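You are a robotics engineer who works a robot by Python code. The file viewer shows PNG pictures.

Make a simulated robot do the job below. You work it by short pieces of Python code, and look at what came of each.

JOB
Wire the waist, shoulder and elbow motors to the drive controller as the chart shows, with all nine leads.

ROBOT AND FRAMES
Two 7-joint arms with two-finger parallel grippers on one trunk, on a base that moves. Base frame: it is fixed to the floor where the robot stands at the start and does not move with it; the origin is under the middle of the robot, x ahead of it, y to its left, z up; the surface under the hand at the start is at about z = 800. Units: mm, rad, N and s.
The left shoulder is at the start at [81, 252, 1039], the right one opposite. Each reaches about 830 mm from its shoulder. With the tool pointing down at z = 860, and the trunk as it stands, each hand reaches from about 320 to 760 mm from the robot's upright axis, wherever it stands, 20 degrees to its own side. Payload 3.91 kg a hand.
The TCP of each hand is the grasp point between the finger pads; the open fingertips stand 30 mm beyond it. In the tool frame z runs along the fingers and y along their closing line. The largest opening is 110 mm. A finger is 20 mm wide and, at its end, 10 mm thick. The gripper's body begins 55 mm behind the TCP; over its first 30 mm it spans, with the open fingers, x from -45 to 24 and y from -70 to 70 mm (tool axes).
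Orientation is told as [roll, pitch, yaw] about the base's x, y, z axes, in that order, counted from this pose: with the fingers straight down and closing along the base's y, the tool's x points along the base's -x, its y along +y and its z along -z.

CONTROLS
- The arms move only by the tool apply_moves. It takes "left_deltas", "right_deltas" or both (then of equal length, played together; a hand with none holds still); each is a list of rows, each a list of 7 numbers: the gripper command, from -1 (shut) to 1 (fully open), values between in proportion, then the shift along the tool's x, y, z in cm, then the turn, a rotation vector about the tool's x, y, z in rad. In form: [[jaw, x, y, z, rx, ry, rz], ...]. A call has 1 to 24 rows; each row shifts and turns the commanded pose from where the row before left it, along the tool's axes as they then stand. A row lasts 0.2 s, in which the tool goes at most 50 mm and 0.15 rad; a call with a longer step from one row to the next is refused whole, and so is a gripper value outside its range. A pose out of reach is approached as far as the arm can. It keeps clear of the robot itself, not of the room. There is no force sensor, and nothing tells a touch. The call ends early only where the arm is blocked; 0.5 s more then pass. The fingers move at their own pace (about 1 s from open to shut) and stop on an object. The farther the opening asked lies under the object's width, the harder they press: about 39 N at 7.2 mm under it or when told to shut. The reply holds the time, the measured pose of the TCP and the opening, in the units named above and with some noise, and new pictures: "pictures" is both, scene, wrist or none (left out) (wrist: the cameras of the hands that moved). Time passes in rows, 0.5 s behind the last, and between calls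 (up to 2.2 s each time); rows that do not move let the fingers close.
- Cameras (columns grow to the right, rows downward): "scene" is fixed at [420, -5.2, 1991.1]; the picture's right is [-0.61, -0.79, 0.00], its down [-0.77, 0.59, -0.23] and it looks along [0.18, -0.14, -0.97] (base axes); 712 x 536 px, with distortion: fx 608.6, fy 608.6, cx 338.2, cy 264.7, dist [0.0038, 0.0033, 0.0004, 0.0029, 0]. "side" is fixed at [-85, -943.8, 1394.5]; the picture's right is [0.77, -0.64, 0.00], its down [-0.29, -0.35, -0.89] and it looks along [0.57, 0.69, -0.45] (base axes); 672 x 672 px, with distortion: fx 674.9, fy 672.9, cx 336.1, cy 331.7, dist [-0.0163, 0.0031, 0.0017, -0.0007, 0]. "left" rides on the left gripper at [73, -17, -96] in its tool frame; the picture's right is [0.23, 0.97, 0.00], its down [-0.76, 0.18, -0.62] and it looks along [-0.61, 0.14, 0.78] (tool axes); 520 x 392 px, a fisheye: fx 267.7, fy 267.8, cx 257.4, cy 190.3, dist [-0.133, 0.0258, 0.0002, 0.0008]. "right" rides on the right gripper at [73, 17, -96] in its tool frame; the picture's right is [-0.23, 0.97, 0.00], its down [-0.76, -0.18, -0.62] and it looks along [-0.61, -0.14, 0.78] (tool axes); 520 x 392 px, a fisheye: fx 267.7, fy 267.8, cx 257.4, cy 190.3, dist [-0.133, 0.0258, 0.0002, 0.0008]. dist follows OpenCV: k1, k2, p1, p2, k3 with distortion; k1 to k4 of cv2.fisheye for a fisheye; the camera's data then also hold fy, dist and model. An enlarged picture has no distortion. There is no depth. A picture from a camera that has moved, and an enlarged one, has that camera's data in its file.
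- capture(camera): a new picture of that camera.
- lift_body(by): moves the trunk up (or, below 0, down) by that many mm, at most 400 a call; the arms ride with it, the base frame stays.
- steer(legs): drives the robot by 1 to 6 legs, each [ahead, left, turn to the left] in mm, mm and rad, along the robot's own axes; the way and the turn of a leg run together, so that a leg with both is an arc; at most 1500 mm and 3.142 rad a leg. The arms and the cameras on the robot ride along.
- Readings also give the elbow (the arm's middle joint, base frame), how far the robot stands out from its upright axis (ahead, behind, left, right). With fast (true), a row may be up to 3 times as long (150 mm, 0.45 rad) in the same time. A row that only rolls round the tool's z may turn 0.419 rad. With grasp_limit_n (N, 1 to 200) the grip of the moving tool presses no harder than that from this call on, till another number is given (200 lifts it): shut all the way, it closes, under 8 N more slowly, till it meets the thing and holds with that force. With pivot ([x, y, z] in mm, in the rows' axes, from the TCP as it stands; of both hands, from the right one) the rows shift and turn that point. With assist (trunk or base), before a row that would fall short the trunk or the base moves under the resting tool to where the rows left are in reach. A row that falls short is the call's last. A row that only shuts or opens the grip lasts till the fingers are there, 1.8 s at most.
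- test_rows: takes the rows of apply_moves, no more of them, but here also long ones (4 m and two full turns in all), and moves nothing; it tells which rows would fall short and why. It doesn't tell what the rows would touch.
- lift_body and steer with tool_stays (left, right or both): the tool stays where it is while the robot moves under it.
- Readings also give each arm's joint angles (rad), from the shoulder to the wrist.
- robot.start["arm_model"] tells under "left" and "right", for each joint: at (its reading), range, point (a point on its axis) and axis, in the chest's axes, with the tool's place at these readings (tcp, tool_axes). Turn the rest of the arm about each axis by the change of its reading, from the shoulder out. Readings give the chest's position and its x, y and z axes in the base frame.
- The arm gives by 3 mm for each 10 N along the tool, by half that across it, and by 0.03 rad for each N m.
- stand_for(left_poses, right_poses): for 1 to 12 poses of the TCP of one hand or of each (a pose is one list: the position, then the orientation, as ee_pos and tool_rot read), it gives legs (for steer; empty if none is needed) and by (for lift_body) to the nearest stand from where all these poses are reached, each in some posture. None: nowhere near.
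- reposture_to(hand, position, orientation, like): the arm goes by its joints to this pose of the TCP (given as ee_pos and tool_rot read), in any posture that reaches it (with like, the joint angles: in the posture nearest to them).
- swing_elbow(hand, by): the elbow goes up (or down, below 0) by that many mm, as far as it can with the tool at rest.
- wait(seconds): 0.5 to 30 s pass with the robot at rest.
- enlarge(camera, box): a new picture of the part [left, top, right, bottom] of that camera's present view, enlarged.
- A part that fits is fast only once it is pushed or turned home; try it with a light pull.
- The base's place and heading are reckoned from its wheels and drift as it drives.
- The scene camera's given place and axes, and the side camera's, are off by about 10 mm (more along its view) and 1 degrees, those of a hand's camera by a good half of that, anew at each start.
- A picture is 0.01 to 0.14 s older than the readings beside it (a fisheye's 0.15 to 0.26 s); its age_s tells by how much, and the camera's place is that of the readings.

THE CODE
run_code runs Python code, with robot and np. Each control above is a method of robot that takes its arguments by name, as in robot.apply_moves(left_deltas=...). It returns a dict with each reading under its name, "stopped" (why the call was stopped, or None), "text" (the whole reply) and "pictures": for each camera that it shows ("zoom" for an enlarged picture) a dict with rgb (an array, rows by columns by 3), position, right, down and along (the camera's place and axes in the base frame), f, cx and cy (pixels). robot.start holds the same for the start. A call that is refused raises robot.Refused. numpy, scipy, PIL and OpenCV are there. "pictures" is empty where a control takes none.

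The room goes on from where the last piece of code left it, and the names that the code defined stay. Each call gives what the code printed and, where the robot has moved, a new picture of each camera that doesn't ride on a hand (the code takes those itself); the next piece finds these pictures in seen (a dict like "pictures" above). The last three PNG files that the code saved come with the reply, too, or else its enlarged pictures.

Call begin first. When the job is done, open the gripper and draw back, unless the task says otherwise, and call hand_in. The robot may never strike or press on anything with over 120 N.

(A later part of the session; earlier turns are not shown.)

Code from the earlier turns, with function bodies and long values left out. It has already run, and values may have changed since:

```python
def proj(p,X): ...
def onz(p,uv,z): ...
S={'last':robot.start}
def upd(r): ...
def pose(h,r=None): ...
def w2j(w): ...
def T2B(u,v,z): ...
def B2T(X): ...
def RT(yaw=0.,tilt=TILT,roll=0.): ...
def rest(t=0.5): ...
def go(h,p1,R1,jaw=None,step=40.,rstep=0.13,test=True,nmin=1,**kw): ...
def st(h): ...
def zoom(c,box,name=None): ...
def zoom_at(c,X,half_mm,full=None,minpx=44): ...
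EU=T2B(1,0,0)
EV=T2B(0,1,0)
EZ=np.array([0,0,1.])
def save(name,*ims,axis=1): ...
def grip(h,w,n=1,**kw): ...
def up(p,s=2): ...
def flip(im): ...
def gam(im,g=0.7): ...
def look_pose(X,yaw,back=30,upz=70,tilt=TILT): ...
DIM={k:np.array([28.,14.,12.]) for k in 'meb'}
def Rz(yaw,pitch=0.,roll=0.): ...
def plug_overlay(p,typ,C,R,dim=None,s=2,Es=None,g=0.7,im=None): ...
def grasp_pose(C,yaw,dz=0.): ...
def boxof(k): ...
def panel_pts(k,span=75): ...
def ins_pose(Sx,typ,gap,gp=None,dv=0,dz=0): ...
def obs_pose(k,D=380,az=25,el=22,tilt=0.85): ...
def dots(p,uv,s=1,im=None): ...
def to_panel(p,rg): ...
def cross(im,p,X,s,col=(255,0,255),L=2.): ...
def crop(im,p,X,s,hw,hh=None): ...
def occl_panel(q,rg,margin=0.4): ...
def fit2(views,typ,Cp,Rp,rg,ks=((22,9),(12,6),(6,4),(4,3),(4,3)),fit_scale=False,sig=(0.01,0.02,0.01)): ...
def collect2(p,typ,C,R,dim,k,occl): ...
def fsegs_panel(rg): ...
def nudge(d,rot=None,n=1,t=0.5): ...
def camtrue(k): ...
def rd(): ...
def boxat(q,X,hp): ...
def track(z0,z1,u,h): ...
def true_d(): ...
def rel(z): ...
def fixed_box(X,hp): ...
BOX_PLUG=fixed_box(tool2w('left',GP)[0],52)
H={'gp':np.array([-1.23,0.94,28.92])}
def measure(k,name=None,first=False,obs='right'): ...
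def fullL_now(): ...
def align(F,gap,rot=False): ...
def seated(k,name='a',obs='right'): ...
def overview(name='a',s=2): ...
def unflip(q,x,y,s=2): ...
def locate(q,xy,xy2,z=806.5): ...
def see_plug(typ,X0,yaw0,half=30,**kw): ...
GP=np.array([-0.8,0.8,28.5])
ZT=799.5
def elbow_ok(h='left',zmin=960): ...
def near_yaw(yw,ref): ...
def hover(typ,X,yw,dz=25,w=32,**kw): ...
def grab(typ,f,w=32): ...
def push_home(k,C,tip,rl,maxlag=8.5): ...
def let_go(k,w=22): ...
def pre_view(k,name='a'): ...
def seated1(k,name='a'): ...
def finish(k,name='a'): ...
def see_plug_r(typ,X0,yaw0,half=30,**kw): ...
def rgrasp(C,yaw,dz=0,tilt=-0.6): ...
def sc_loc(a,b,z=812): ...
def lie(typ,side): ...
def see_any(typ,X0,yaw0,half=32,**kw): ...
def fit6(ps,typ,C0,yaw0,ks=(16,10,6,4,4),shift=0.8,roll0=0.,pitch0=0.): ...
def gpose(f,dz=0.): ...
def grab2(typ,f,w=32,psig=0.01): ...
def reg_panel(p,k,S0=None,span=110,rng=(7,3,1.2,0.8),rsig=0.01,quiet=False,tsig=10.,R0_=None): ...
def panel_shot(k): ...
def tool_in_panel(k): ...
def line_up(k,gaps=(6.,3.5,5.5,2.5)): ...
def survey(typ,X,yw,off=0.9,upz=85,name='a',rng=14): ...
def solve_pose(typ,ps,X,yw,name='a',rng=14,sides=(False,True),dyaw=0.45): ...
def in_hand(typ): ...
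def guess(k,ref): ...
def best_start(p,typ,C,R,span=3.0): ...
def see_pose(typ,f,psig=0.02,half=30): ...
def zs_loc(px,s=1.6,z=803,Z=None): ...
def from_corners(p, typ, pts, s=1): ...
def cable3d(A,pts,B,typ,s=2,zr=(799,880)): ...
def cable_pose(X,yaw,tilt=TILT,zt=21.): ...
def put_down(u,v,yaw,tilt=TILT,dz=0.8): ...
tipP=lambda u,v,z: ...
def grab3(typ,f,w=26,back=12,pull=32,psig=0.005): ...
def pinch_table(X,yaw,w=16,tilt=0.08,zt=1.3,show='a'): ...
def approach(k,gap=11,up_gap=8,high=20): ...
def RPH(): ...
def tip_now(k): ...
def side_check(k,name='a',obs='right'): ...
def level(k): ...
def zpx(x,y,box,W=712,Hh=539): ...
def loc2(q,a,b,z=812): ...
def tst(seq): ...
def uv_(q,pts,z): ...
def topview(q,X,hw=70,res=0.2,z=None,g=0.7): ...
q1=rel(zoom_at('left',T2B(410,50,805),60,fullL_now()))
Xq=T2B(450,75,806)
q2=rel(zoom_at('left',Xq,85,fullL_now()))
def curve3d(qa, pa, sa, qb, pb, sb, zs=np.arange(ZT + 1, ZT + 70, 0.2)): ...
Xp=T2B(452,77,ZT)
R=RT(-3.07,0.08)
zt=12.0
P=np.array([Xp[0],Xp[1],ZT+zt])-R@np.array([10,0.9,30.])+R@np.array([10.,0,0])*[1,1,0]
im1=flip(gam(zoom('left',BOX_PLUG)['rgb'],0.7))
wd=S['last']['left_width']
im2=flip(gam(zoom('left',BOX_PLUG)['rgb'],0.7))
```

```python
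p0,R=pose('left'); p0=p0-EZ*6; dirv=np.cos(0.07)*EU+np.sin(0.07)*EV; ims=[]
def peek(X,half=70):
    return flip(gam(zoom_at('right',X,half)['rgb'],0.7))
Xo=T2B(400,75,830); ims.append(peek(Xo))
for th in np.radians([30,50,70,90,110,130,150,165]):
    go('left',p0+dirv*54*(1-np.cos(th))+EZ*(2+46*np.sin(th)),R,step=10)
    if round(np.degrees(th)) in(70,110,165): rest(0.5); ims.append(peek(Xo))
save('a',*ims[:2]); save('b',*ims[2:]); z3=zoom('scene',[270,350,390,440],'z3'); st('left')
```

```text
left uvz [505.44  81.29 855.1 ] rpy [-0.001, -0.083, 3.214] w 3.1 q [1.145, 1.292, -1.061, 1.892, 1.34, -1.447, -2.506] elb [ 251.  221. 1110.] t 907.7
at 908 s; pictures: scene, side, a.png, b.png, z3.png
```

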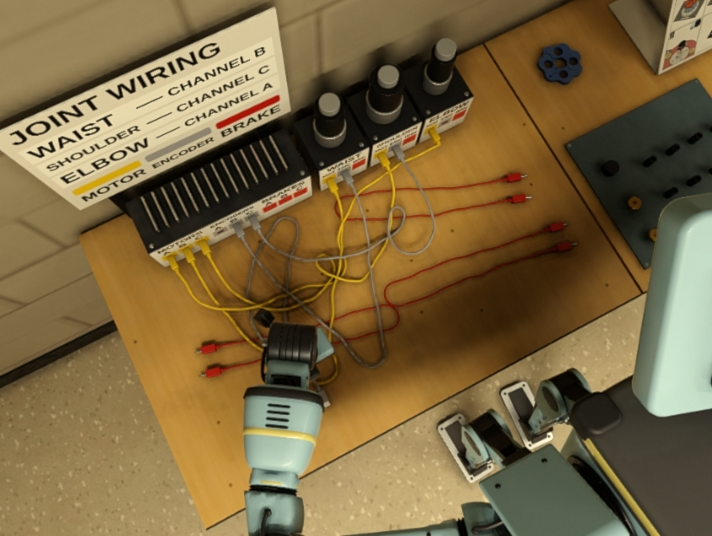

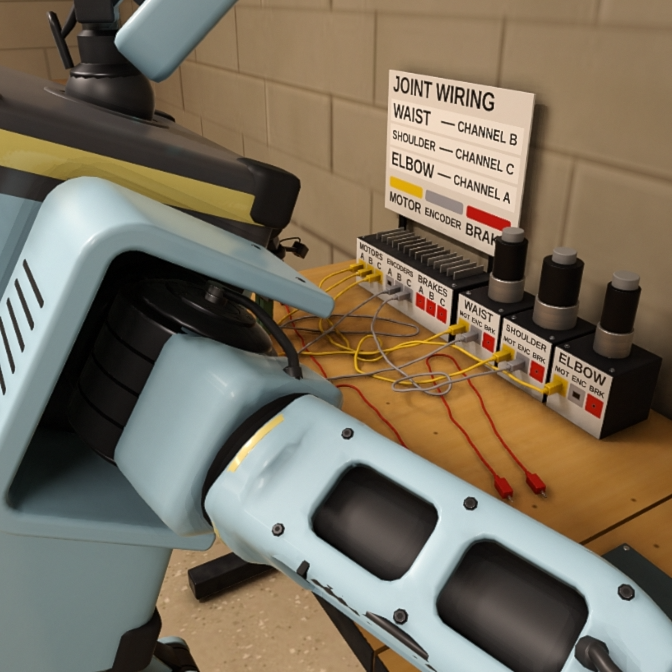

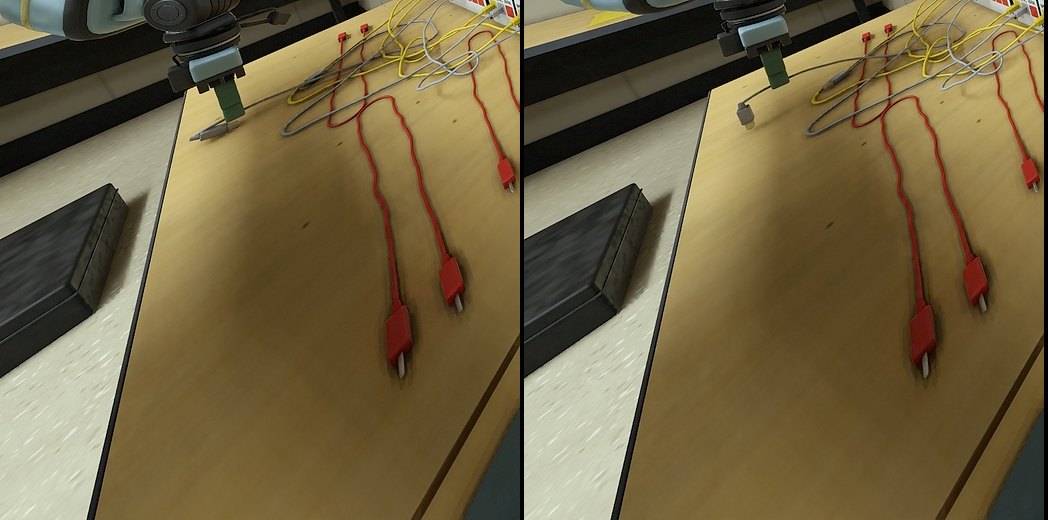

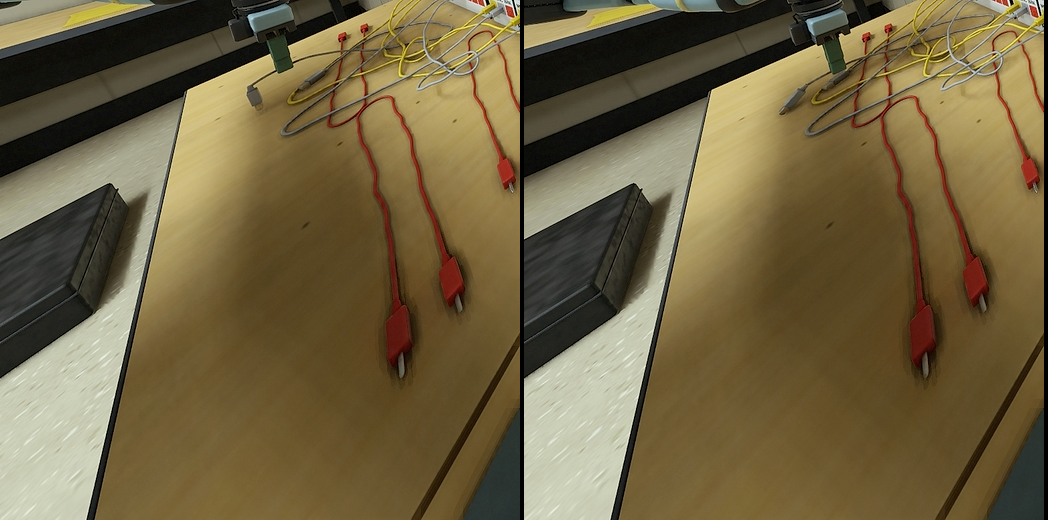

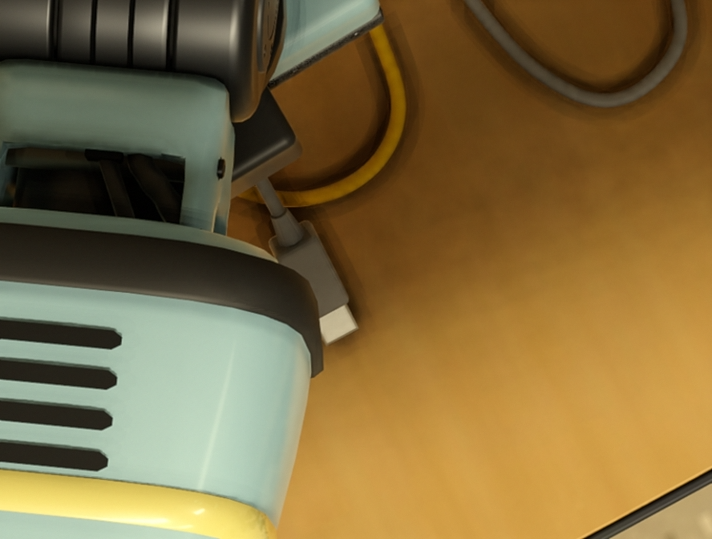

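```python
p,R=pose('left'); go('left',p-EV*14-EZ*6,R,step=8); rest(0.5); grip('left',14); rest(0.5)
p,R=pose('left'); go('left',p+EZ*50,R,step=20)
Xa,ya=loc2(z3,(310,268),(343,333)); ya=near_yaw(ya,-3.1); print(B2T(Xa),ya)
f=survey('e',Xa+EU*2,ya,off=0.8,upz=85,name='a',rng=6); st('left')
```

```text
[441.58  80.94 806.  ] -3.1414595445449147
flat ypr [-3.235, -0.291, -0.122] [[436.3, 73.6, 810.6], [430.4, 71.5, 806.0]] err 1.05 n 85
side ypr [-3.462, -0.018, -0.074] [[434.8, 71.9, 807.9], [433.2, 70.6, 806.8]] err 0.84 n 82
left uvz [443.93  81.94 873.9 ] rpy [0.001, -0.355, 3.145] w 69.7 q [1.138, 1.33, -1.065, 1.941, 1.497, -1.669, -2.56] elb [ 246.  226. 1118.] t 916.1
at 916 s; pictures: scene, side, a.png
```

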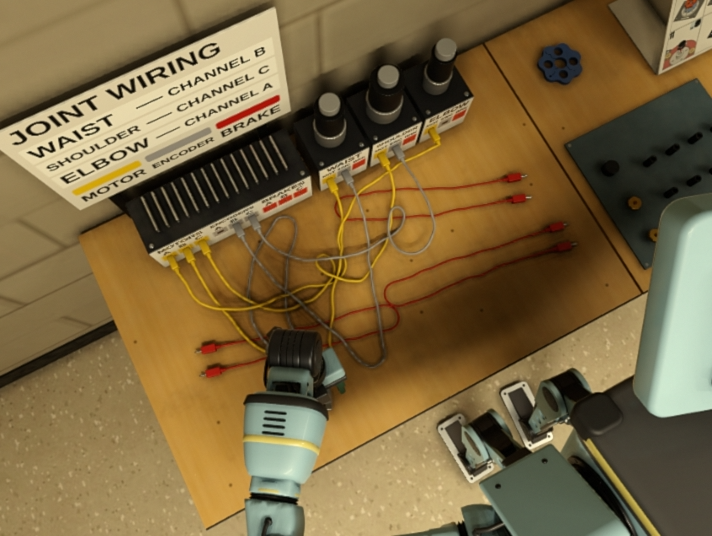

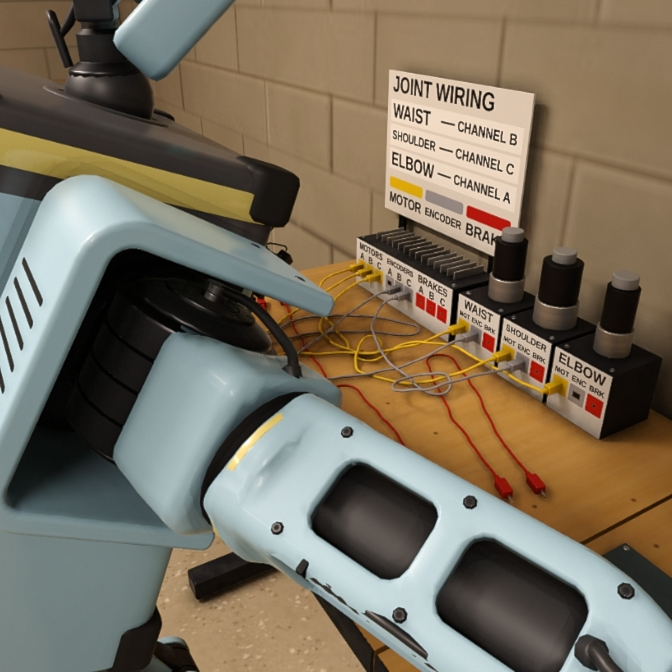

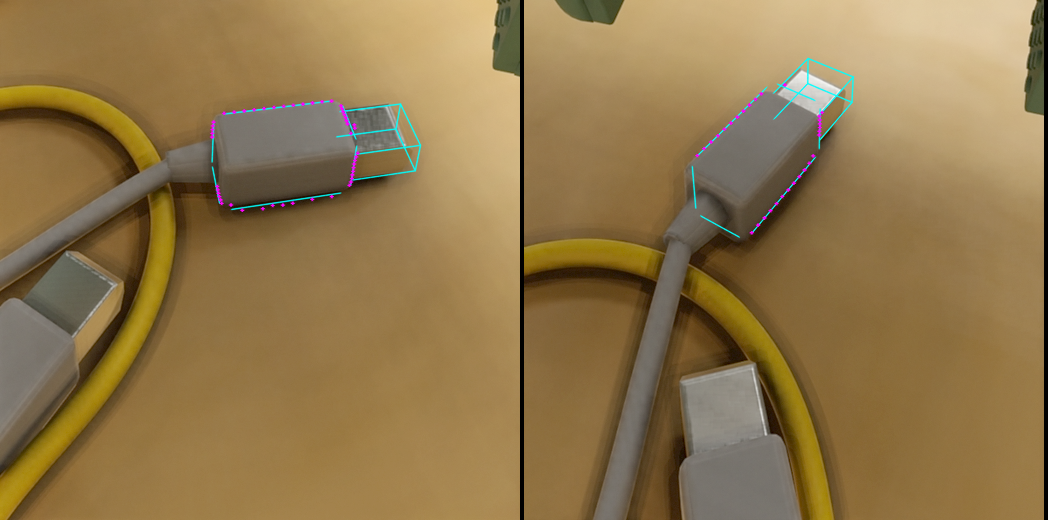

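```python
ps=f['ps']; X0=T2B(433.5,71,806)
go('left',*look_pose(X0,-3.5,0,70),jaw=w2j(70)); rest(0.6); ps=ps+[rel(zoom_at('left',X0,40,fullL_now()))]
f1=solve_pose('e',[ps[1],ps[2]],X0,-3.5,'b',2,dyaw=0.1)
f=solve_pose('e',[ps[0],ps[2]],X0,-3.5,'a',2,dyaw=0.1)
```

```text
flat ypr [-3.458, -0.005, 0.001] [[432.9, 69.5, 804.5], [433.3, 69.7, 804.5]] err 0.66 n 121
side ypr [-3.488, 0.049, 0.001] [[437.7, 71.0, 810.4], [430.9, 70.6, 809.8]] err 0.75 n 86
flat ypr [-3.429, -0.038, 0.021] [[434.2, 70.9, 806.6], [434.3, 69.4, 806.0]] err 0.86 n 114
side ypr [-3.467, 0.018, -0.039] [[434.8, 71.8, 807.8], [428.0, 71.2, 807.0]] err 0.94 n 98
at 918 s; pictures: scene, side, b.png, a.png
```

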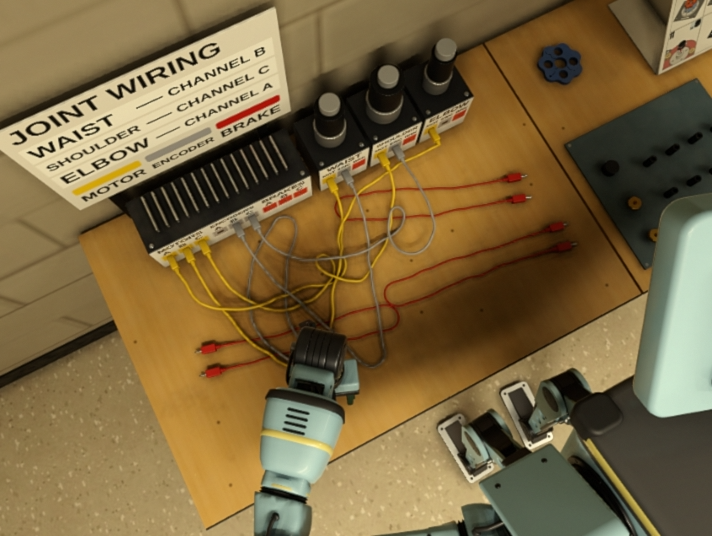

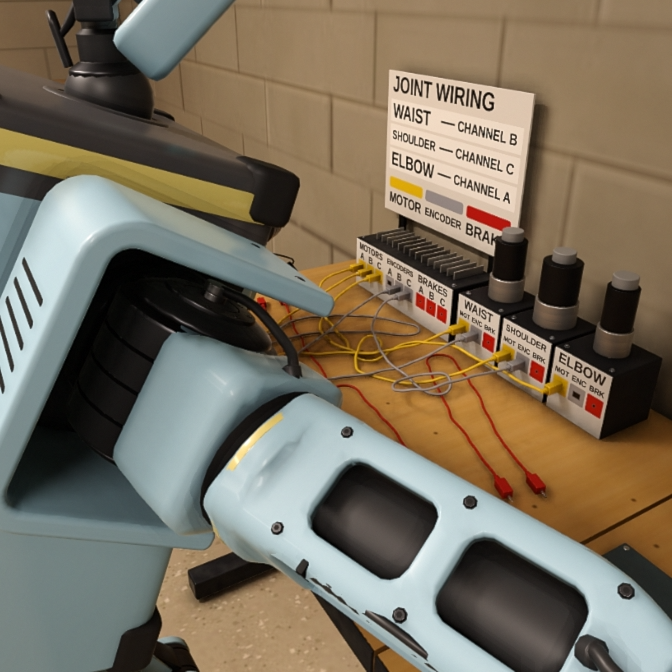

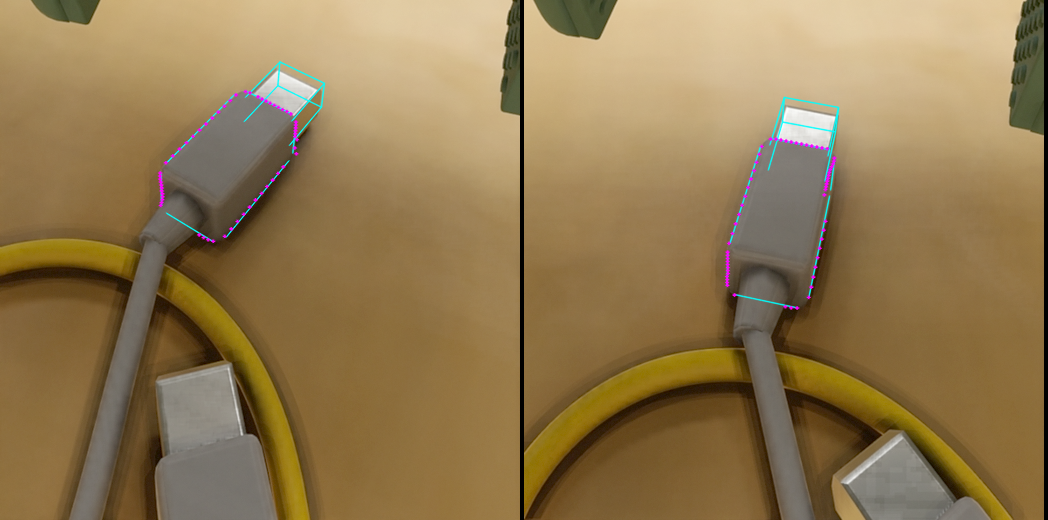

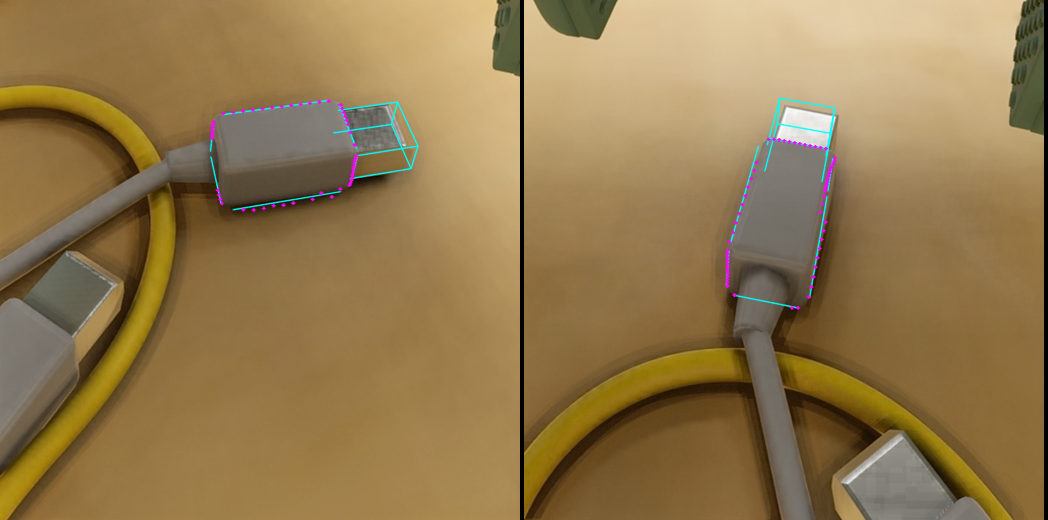

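```python
def grab3(typ,f,w=30):
    go('left',*gpose(f,20),jaw=w2j(w),step=25); elbow_ok(); rest(0.5)
    go('left',*gpose(f,6),step=8); rest(0.6)
    f1=see_pose(typ,f,0.005); d=Rz(f['yaw']).T@(f1['C']-f['C']); print('offset',d)
    if np.linalg.norm(d)<3 and f1['med']<0.9: f=dict(f,C=f['C']+(f1['C']-f['C'])*[0.7,0.7,0])
    go('left',*gpose(f,0),step=6); rest(0.6)
    p_=rel(zoom_at('left',f['C'],30,fullL_now())); im0=flip(plug_overlay(p_,typ,f['C'],Rz(f['yaw']),s=1,g=0.7))
    p,R=pose('left'); g=R.T@(f['C']-p); print('before closing',g)
    grip('left',0); rest(0.5); wd=S['last']['left_width']; print('width',wd); assert -2.2<wd-DIM[typ][1]<0.3
    H['gp']=np.array([g[0],0.9,g[2]]); nudge(EZ*25,n=2,t=0.6); H['gp'],im=in_hand(typ); H['pitch']=0.
    return [im0,im]
lie('e',False)
f=dict(C=T2B(433.8,70,805.7),yaw=-3.46,pitch=0.,roll=0.)
ims=grab3('e',f,w=28); save('a',*ims); st('left')
```

```text
plug [433.14  70.25 804.47] ypr [-3.48, -0.0, -0.001] med 0.28 n 64
offset [ 0.7  -0.04 -1.23]
before closing [ 1.14  0.58 29.56]
width 13.6
in hand [-0.66  0.95 30.66] shift [ 2.07 -0.   -0.42] pitch 0.001 n 34 med 0.34
left uvz [441.96  66.88 858.  ] rpy [0.007, -0.345, 2.819] w 13.6 q [1.119, 1.272, -1.086, 1.993, 1.367, -1.702, -2.772] elb [ 255.  218. 1102.] t 923.9
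at 924 s; pictures: scene, side, a.png
```

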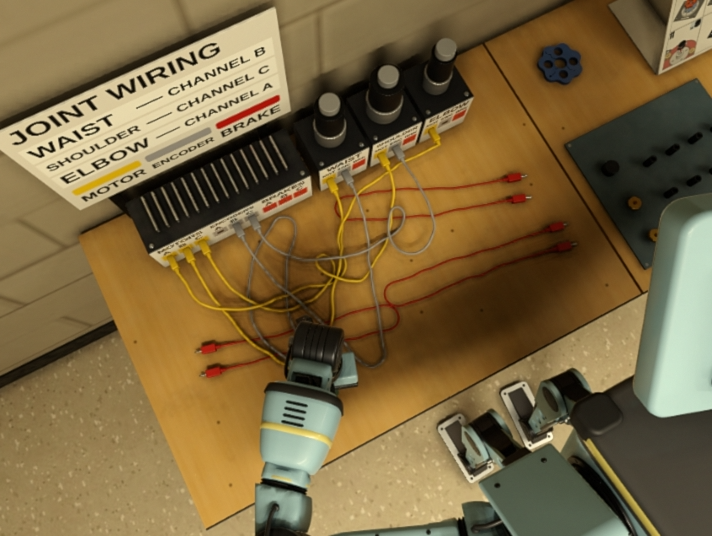

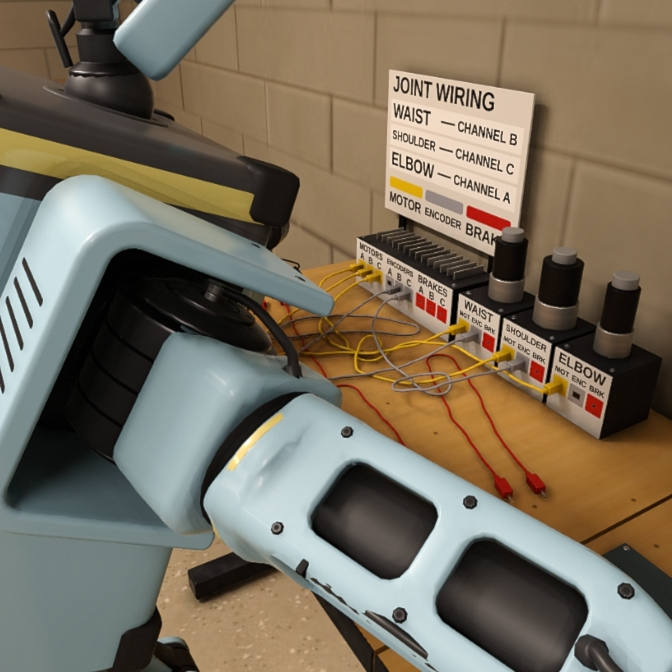

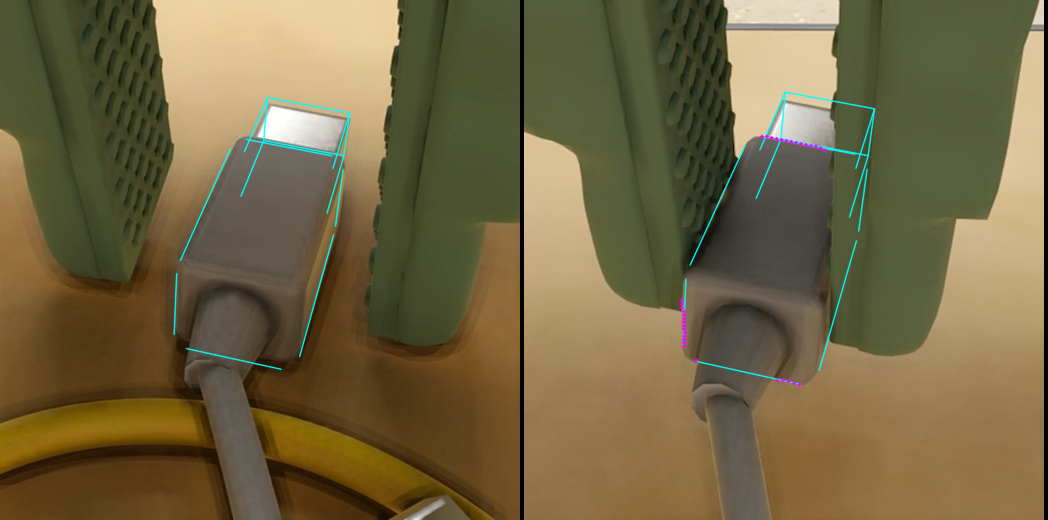

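```python
p,R=pose('left'); Cw=p+R@H['gp']; dz=ZT+6.5-Cw[2]; print(dz)
fw=np.cos(-3.46)*EU+np.sin(-3.46)*EV
nudge(fw*6+EZ*(dz+5),n=3,t=0.6); p,R=pose('left'); dz=ZT+6.5-(p+R@H['gp'])[2]; nudge(EZ*dz,n=2,t=0.6)
p,R=pose('left'); Cw=p+R@H['gp']; print(B2T(Cw))
grip('left',22); rest(0.5)
e=R@(H['gp']-GP)*[1,1,1]; print('move',B2T(e)-B2T(np.zeros(3))); nudge(e,n=2,t=0.6)
p,R=pose('left'); g=R.T@(Cw-p); print('before closing',g); st('left')
grip('left',0); rest(0.5); print(S['last']['left_width'])
H['gp']=np.array([g[0],0.9,g[2]]); nudge(EZ*25,n=2,t=0.6); H['gp'],im=in_hand('e'); save('a',im)
```

```text
-23.373882975073116
[425.77  71.17 806.07]
move [-0.62  0.04 -2.08]
before closing [-1.02  1.44 28.57]
left uvz [436.36  69.37 832.6 ] rpy [0.007, -0.345, 2.819] w 21.9 q [1.073, 1.264, -1.108, 1.97, 1.323, -1.642, -2.782] elb [ 252.  219. 1099.] t 929.2
13.7
in hand [-0.54  0.95 29.41] shift [-0.16  0.   -0.96] pitch 0.006 n 31 med 0.14
at 932 s; pictures: scene, side, a.png
```

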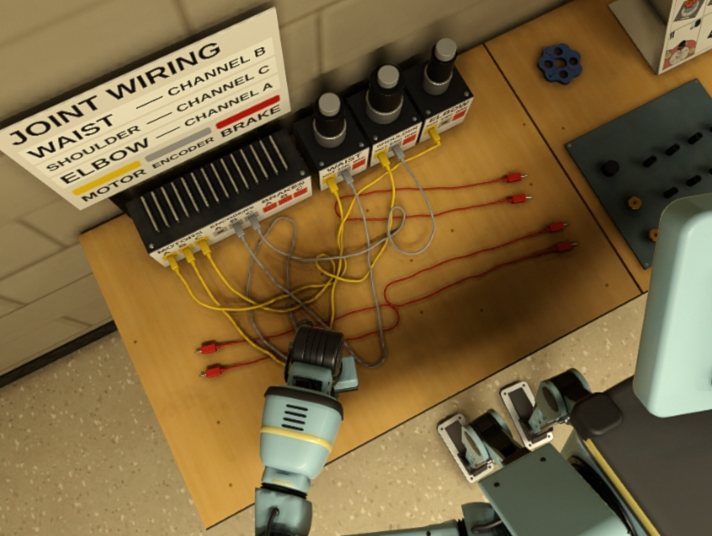

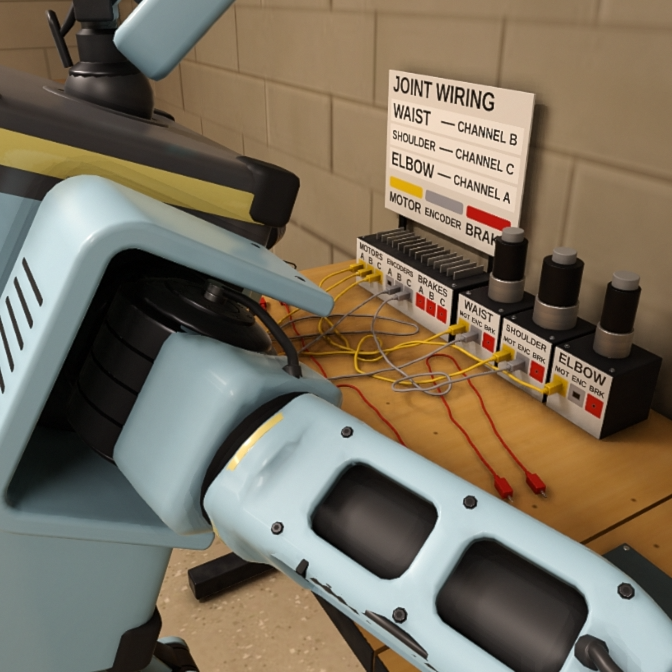

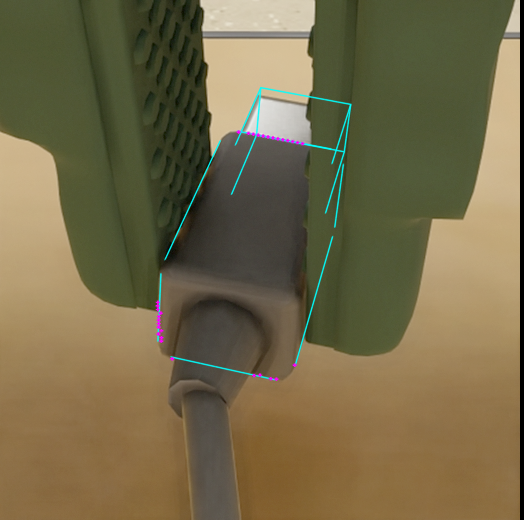

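```python
H['gp']=H['gp']*0.7+0.3*np.array([-1.02,0.95,28.57]); H['pitch']=0.01
go('left',T2B(370,130,900),RT(-3.4),step=15); elbow_ok()
go('left',T2B(320,240,960),RT(-3.3),step=15); rest(0.6); st('left')
z=zoom('scene',[150,190,450,460],'z1')
```

```text
Traceback (most recent call last):
  File "code130", line 3, in <module>
    go('left',T2B(320,240,960),RT(-3.3),step=15); rest(0.6); st('left')
    ~~^^^^^^^^^^^^^^^^^^^^^^^^^^^^^^^^^^^^^^^^^^
  File "code10", line 14, in go
    if 'every row is in reach' not in t['text']: raise RuntimeError(t['text'])
                                                 ^^^^^^^^^^^^^^^^^^^^^^^^^^^^^
RuntimeError: left hand would fall short: row 6, 7, 8, 9, 10 (row 6: joint 7 at its end (1 is at the shoulder); short by 14.0 mm and 0.0 rad; another posture of the arm reaches the last pose; with assist the robot looks for a place from which the rows are in reach)
at 934 s; pictures: scene, side
```

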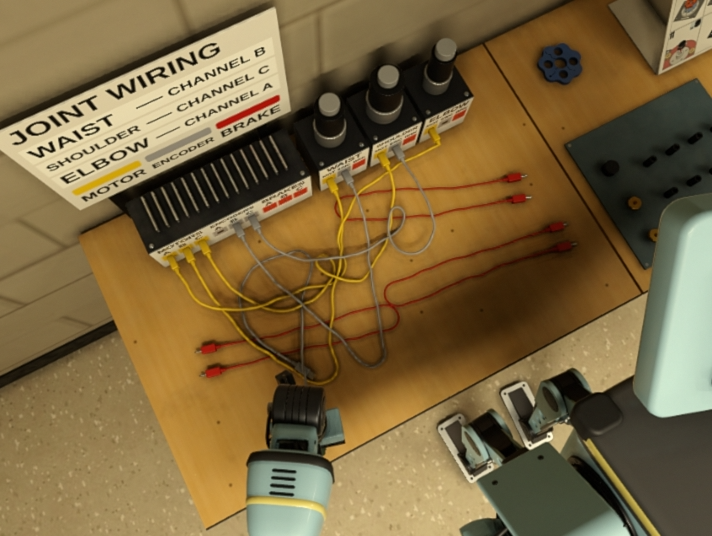

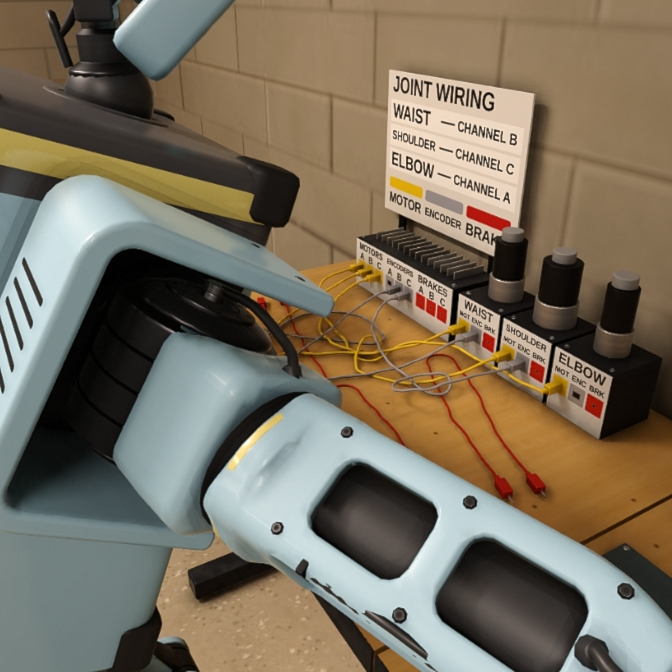

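```python
go('left',T2B(310,180,980),RT(-2.7),step=15); rest(0.6); st('left')
z=zoom('scene',[150,190,450,460],'z1')
```

```text
left uvz [309.82 179.24 979.7 ] rpy [-0.009, -0.35, -2.704] w 13.7 q [1.164, 2.03, -1.134, 2.129, 1.887, -1.457, -2.606] elb [  87.  216. 1280.] t 936.4
at 936 s; pictures: scene, side, z1.png
```

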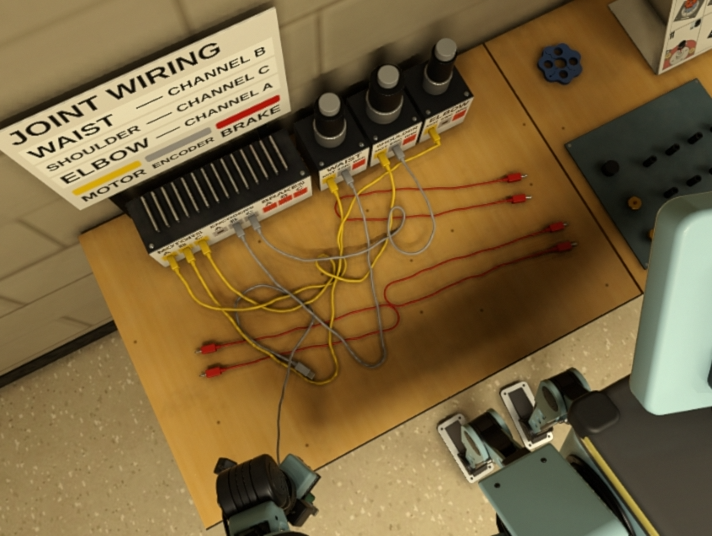

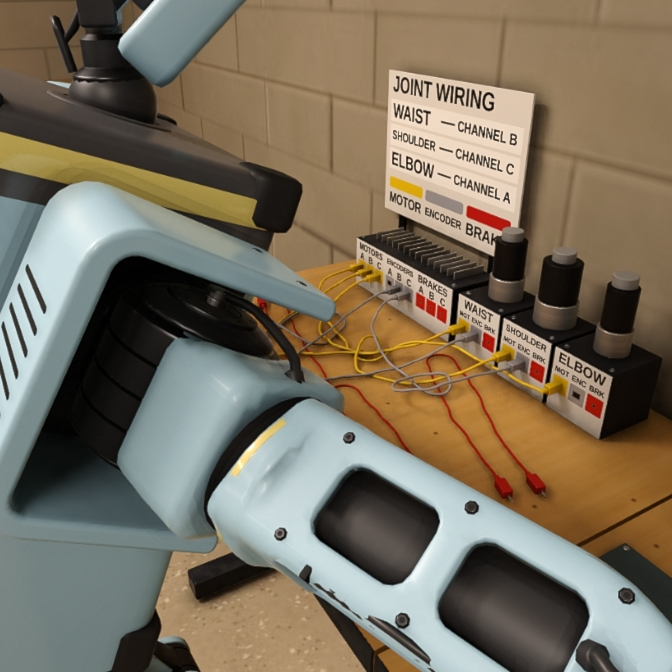

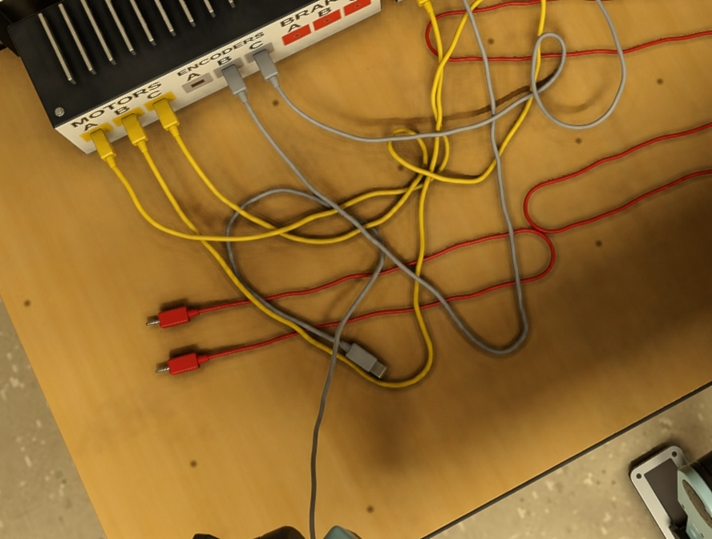

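```python
go('left',T2B(320,220,1080),RT(-2.0),step=15); rest(0.6); z=zoom('scene',[150,190,450,460],'z1')
go('left',T2B(330,260,1170),RT(-1.3),step=15); rest(0.6); st('left')
z=zoom('scene',[150,190,450,460],'z2')
```

```text
left uvz [ 328.39  259.77 1169.5 ] rpy [-0.005, -0.347, -1.299] w 13.7 q [1.129, 2.276, -0.859, 1.686, 2.407, -1.593, -1.71] elb [  41.  173. 1344.] t 941.8
at 942 s; pictures: scene, side, z1.png, z2.png
```

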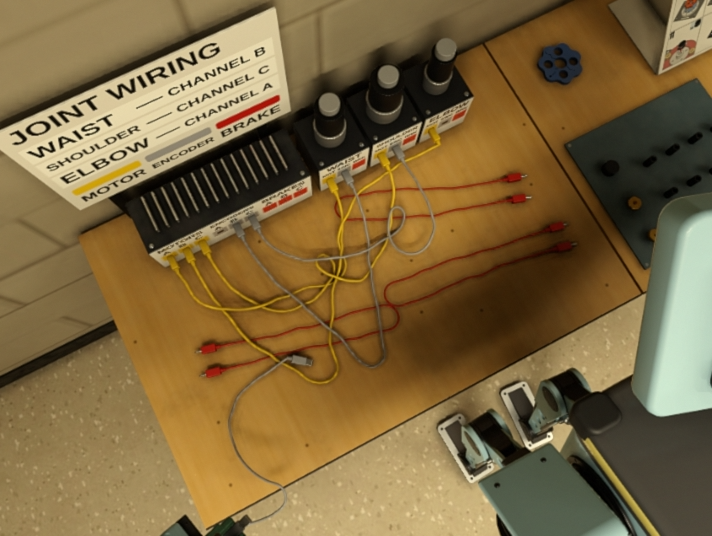

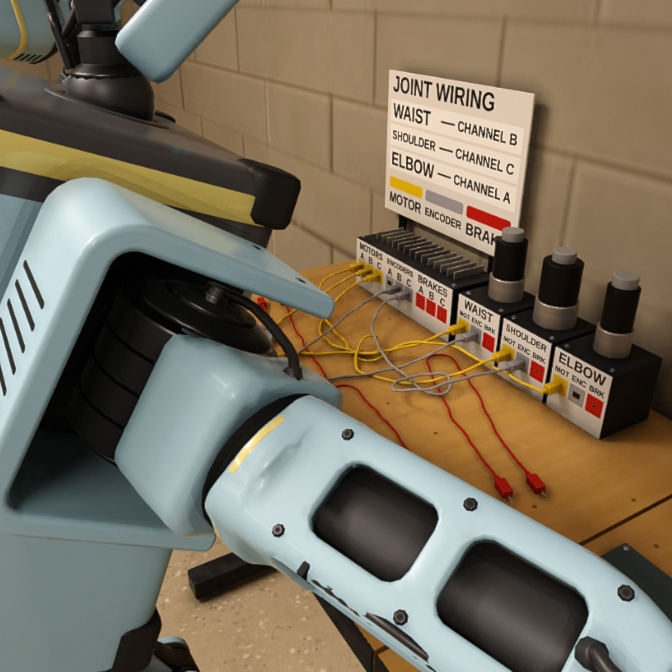

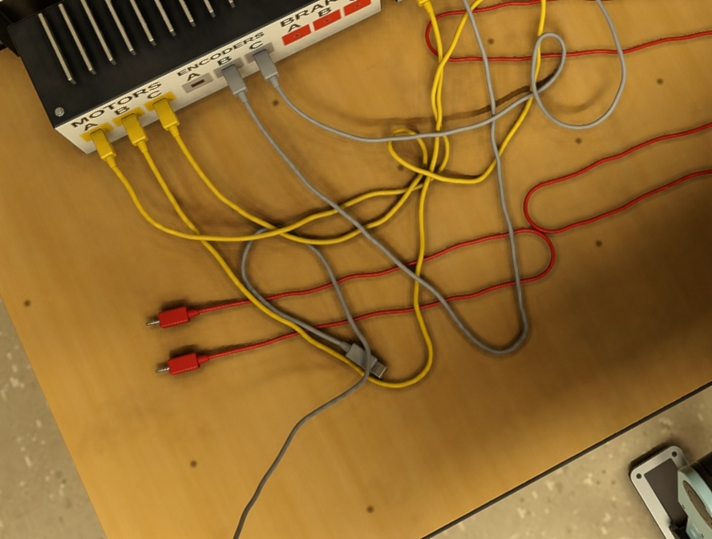

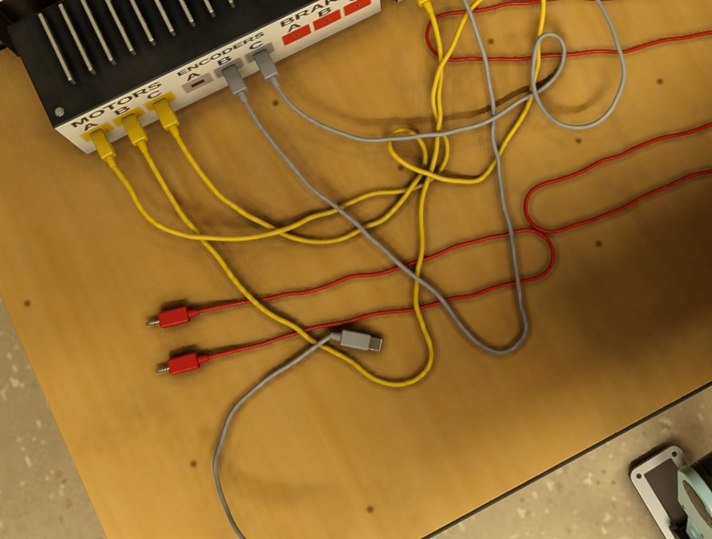

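```python
go('left',T2B(290,360,1190),RT(-1.0),step=12); rest(0.6); st('left')
z=zoom('scene',[150,260,450,530],'z2')
```

```text
left uvz [ 287.62  362.43 1189.  ] rpy [0.006, -0.353, -1.003] w 13.7 q [1.108, 2.238, -0.932, 1.29, 2.402, -1.688, -1.74] elb [  53.  183. 1334.] t 946.6
at 947 s; pictures: scene, side, z2.png
```

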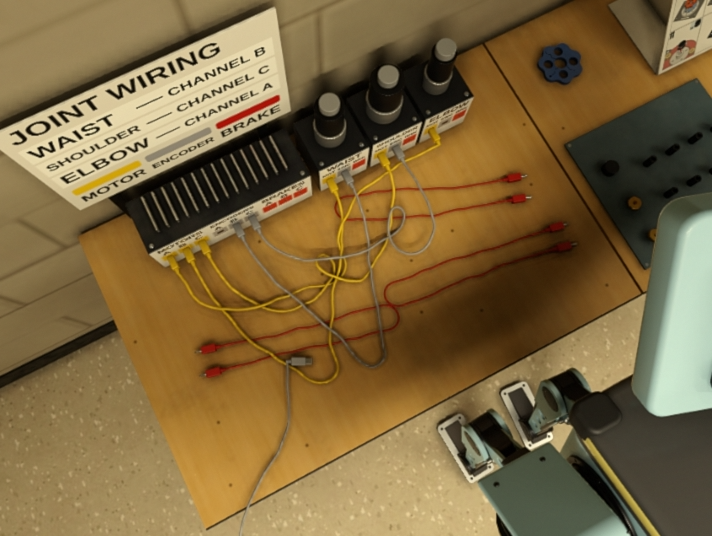

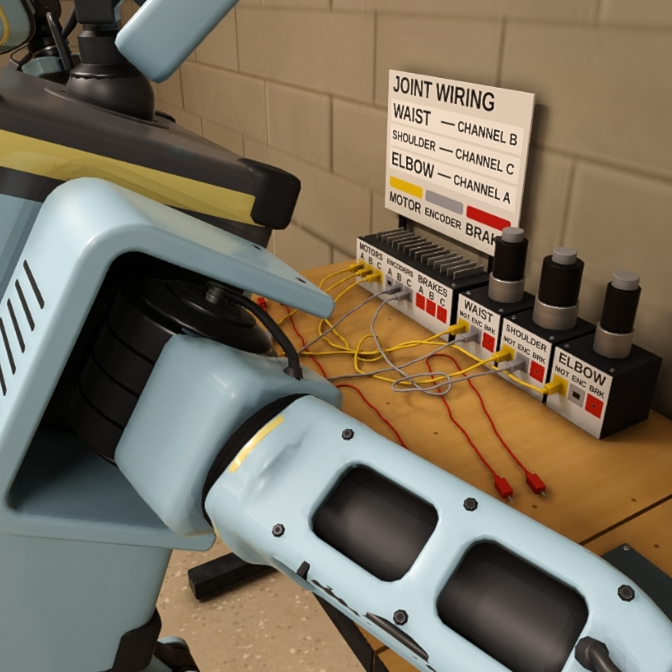

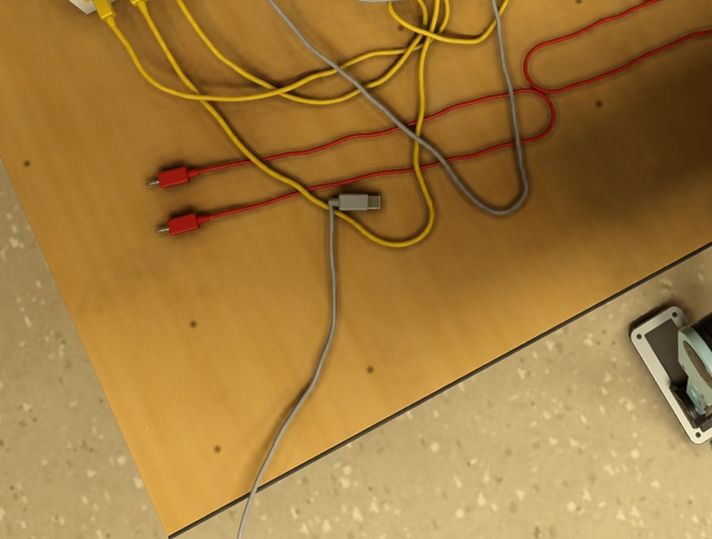

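```python
go('left',T2B(265,450,1195),RT(-0.8),step=10); rest(0.6); st('left')
z=zoom('scene',[150,260,450,530],'z2')
```

```text
left uvz [ 265.89  448.89 1196.4 ] rpy [0.003, -0.344, -0.799] w 13.7 q [0.897, 2.054, -0.805, 0.724, 2.349, -1.836, -1.84] elb [ 114.  214. 1311.] t 950.2
at 950 s; pictures: scene, side, z2.png
```

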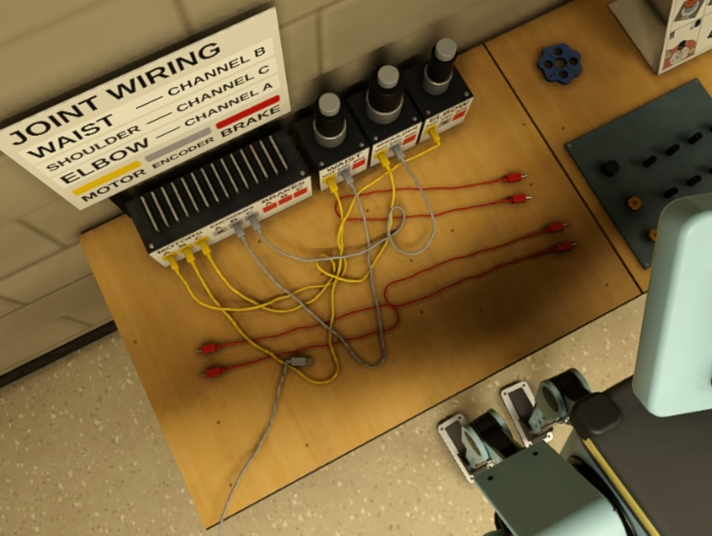

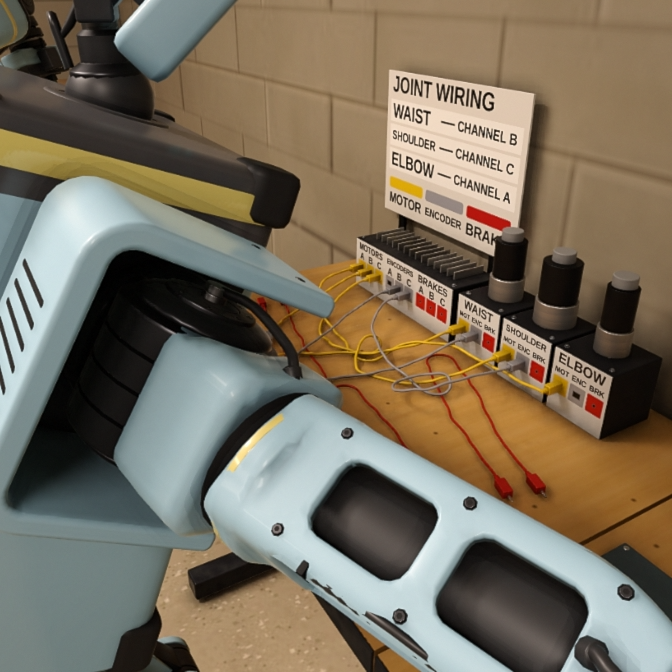

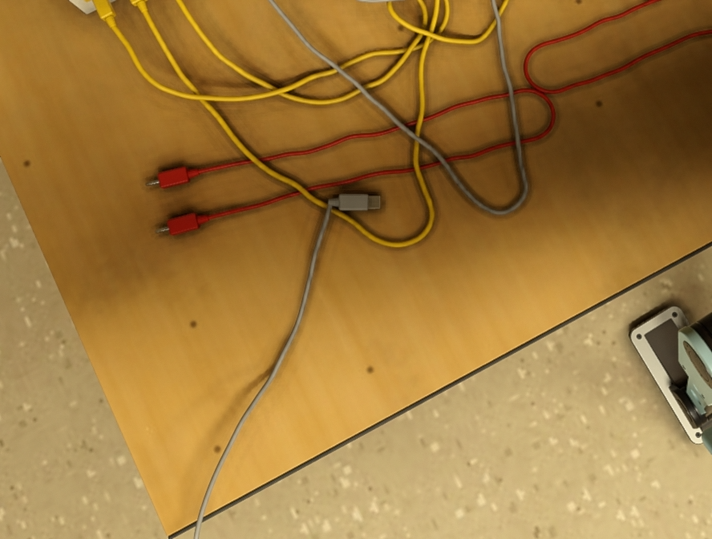

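```python
go('left',T2B(380,300,1150),RT(-0.6),step=25); go('left',T2B(540,220,1100),RT(-0.2),step=25); elbow_ok()
go('left',T2B(680,140,1020),RT(0.0),step=25); rest(0.5)
guess('eA','eC'); approach('eA',9); g=pre_view('eA','a'); print(H['gp'])
```

```text
panel eA [804.28 115.24 848.24] rot [-0.009, 0.004, 0.008] n 125 med 0.045 sd [0.04 0.02 0.04]
left uvz [755.55 113.83 872.6 ] rpy [-0.009, -0.347, 0.017] w 13.7 q [-0.965, 2.466, 0.525, 1.059, 2.267, -0.593, 0.073] elb [ 432.  105. 1219.] t 962.8
tip [-9.67 -0.45 -2.75] 116 0.043
in hand [-0.16  0.96 29.09] shift [-0.51  0.01 -0.12] pitch 0.016 n 41 med 0.30
[-0.69  0.95 29.16]
at 963 s; pictures: scene, side, a.png
```

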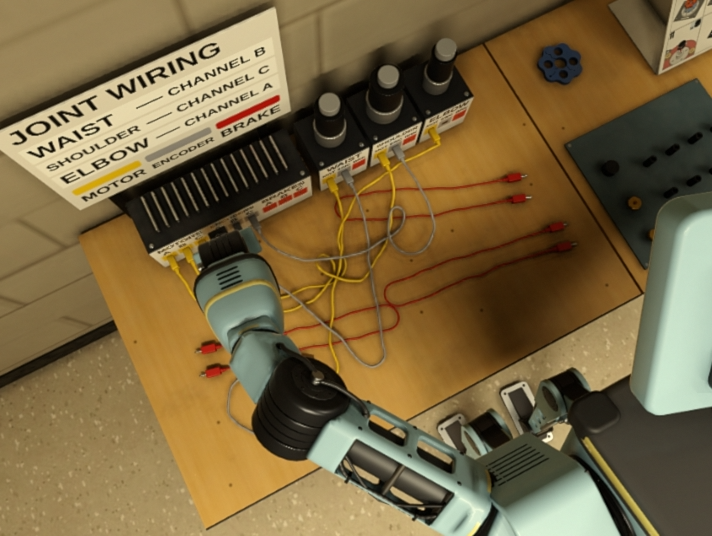

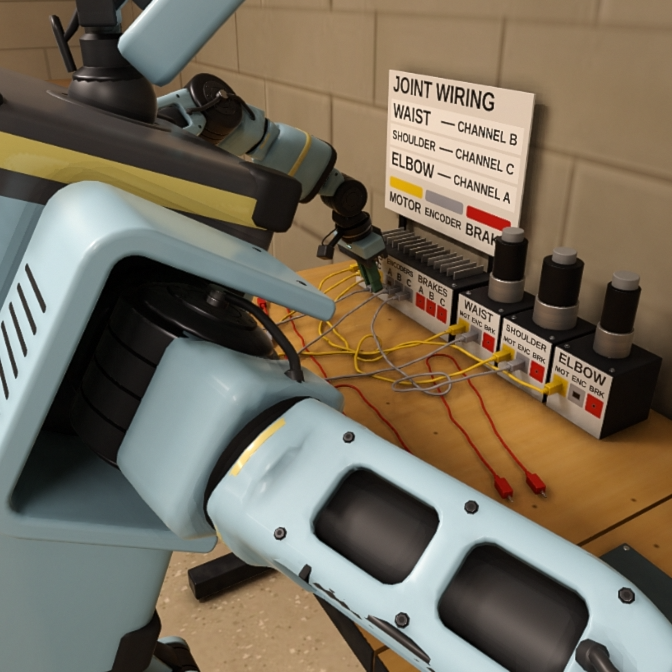

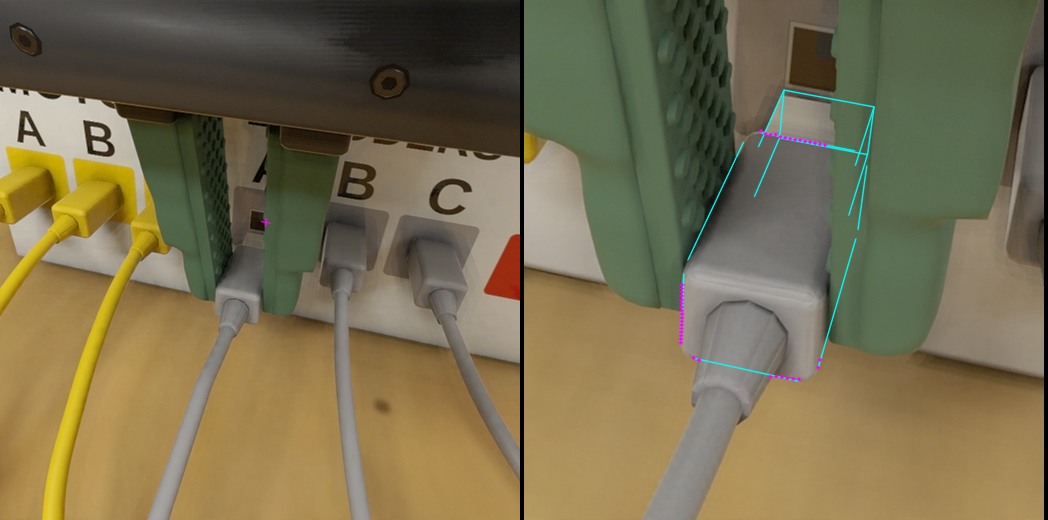

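```python
print([ (j['range']) for j in robot.start['arm_model']['left']['joints']] if 'joints' in robot.start['arm_model']['left'] else robot.start['arm_model']['left'].keys())
p,R=pose('left'); go('left',p+EZ*60-EU*30,R,step=15); rest(0.5)
upd(robot.swing_elbow(hand='left',by=-110.)); st('left')
```

```text
dict_keys(['at', 'range', 'point', 'axis', 'slides', 'tcp', 'tool_axes'])
left uvz [727.21 114.01 933.8 ] rpy [-0.009, -0.348, 0.015] w 13.7 q [-1.145, 2.149, 1.255, 1.295, 1.564, -0.983, 0.344] elb [ 366.  170. 1188.] t 966.8
at 967 s; pictures: scene, side
```

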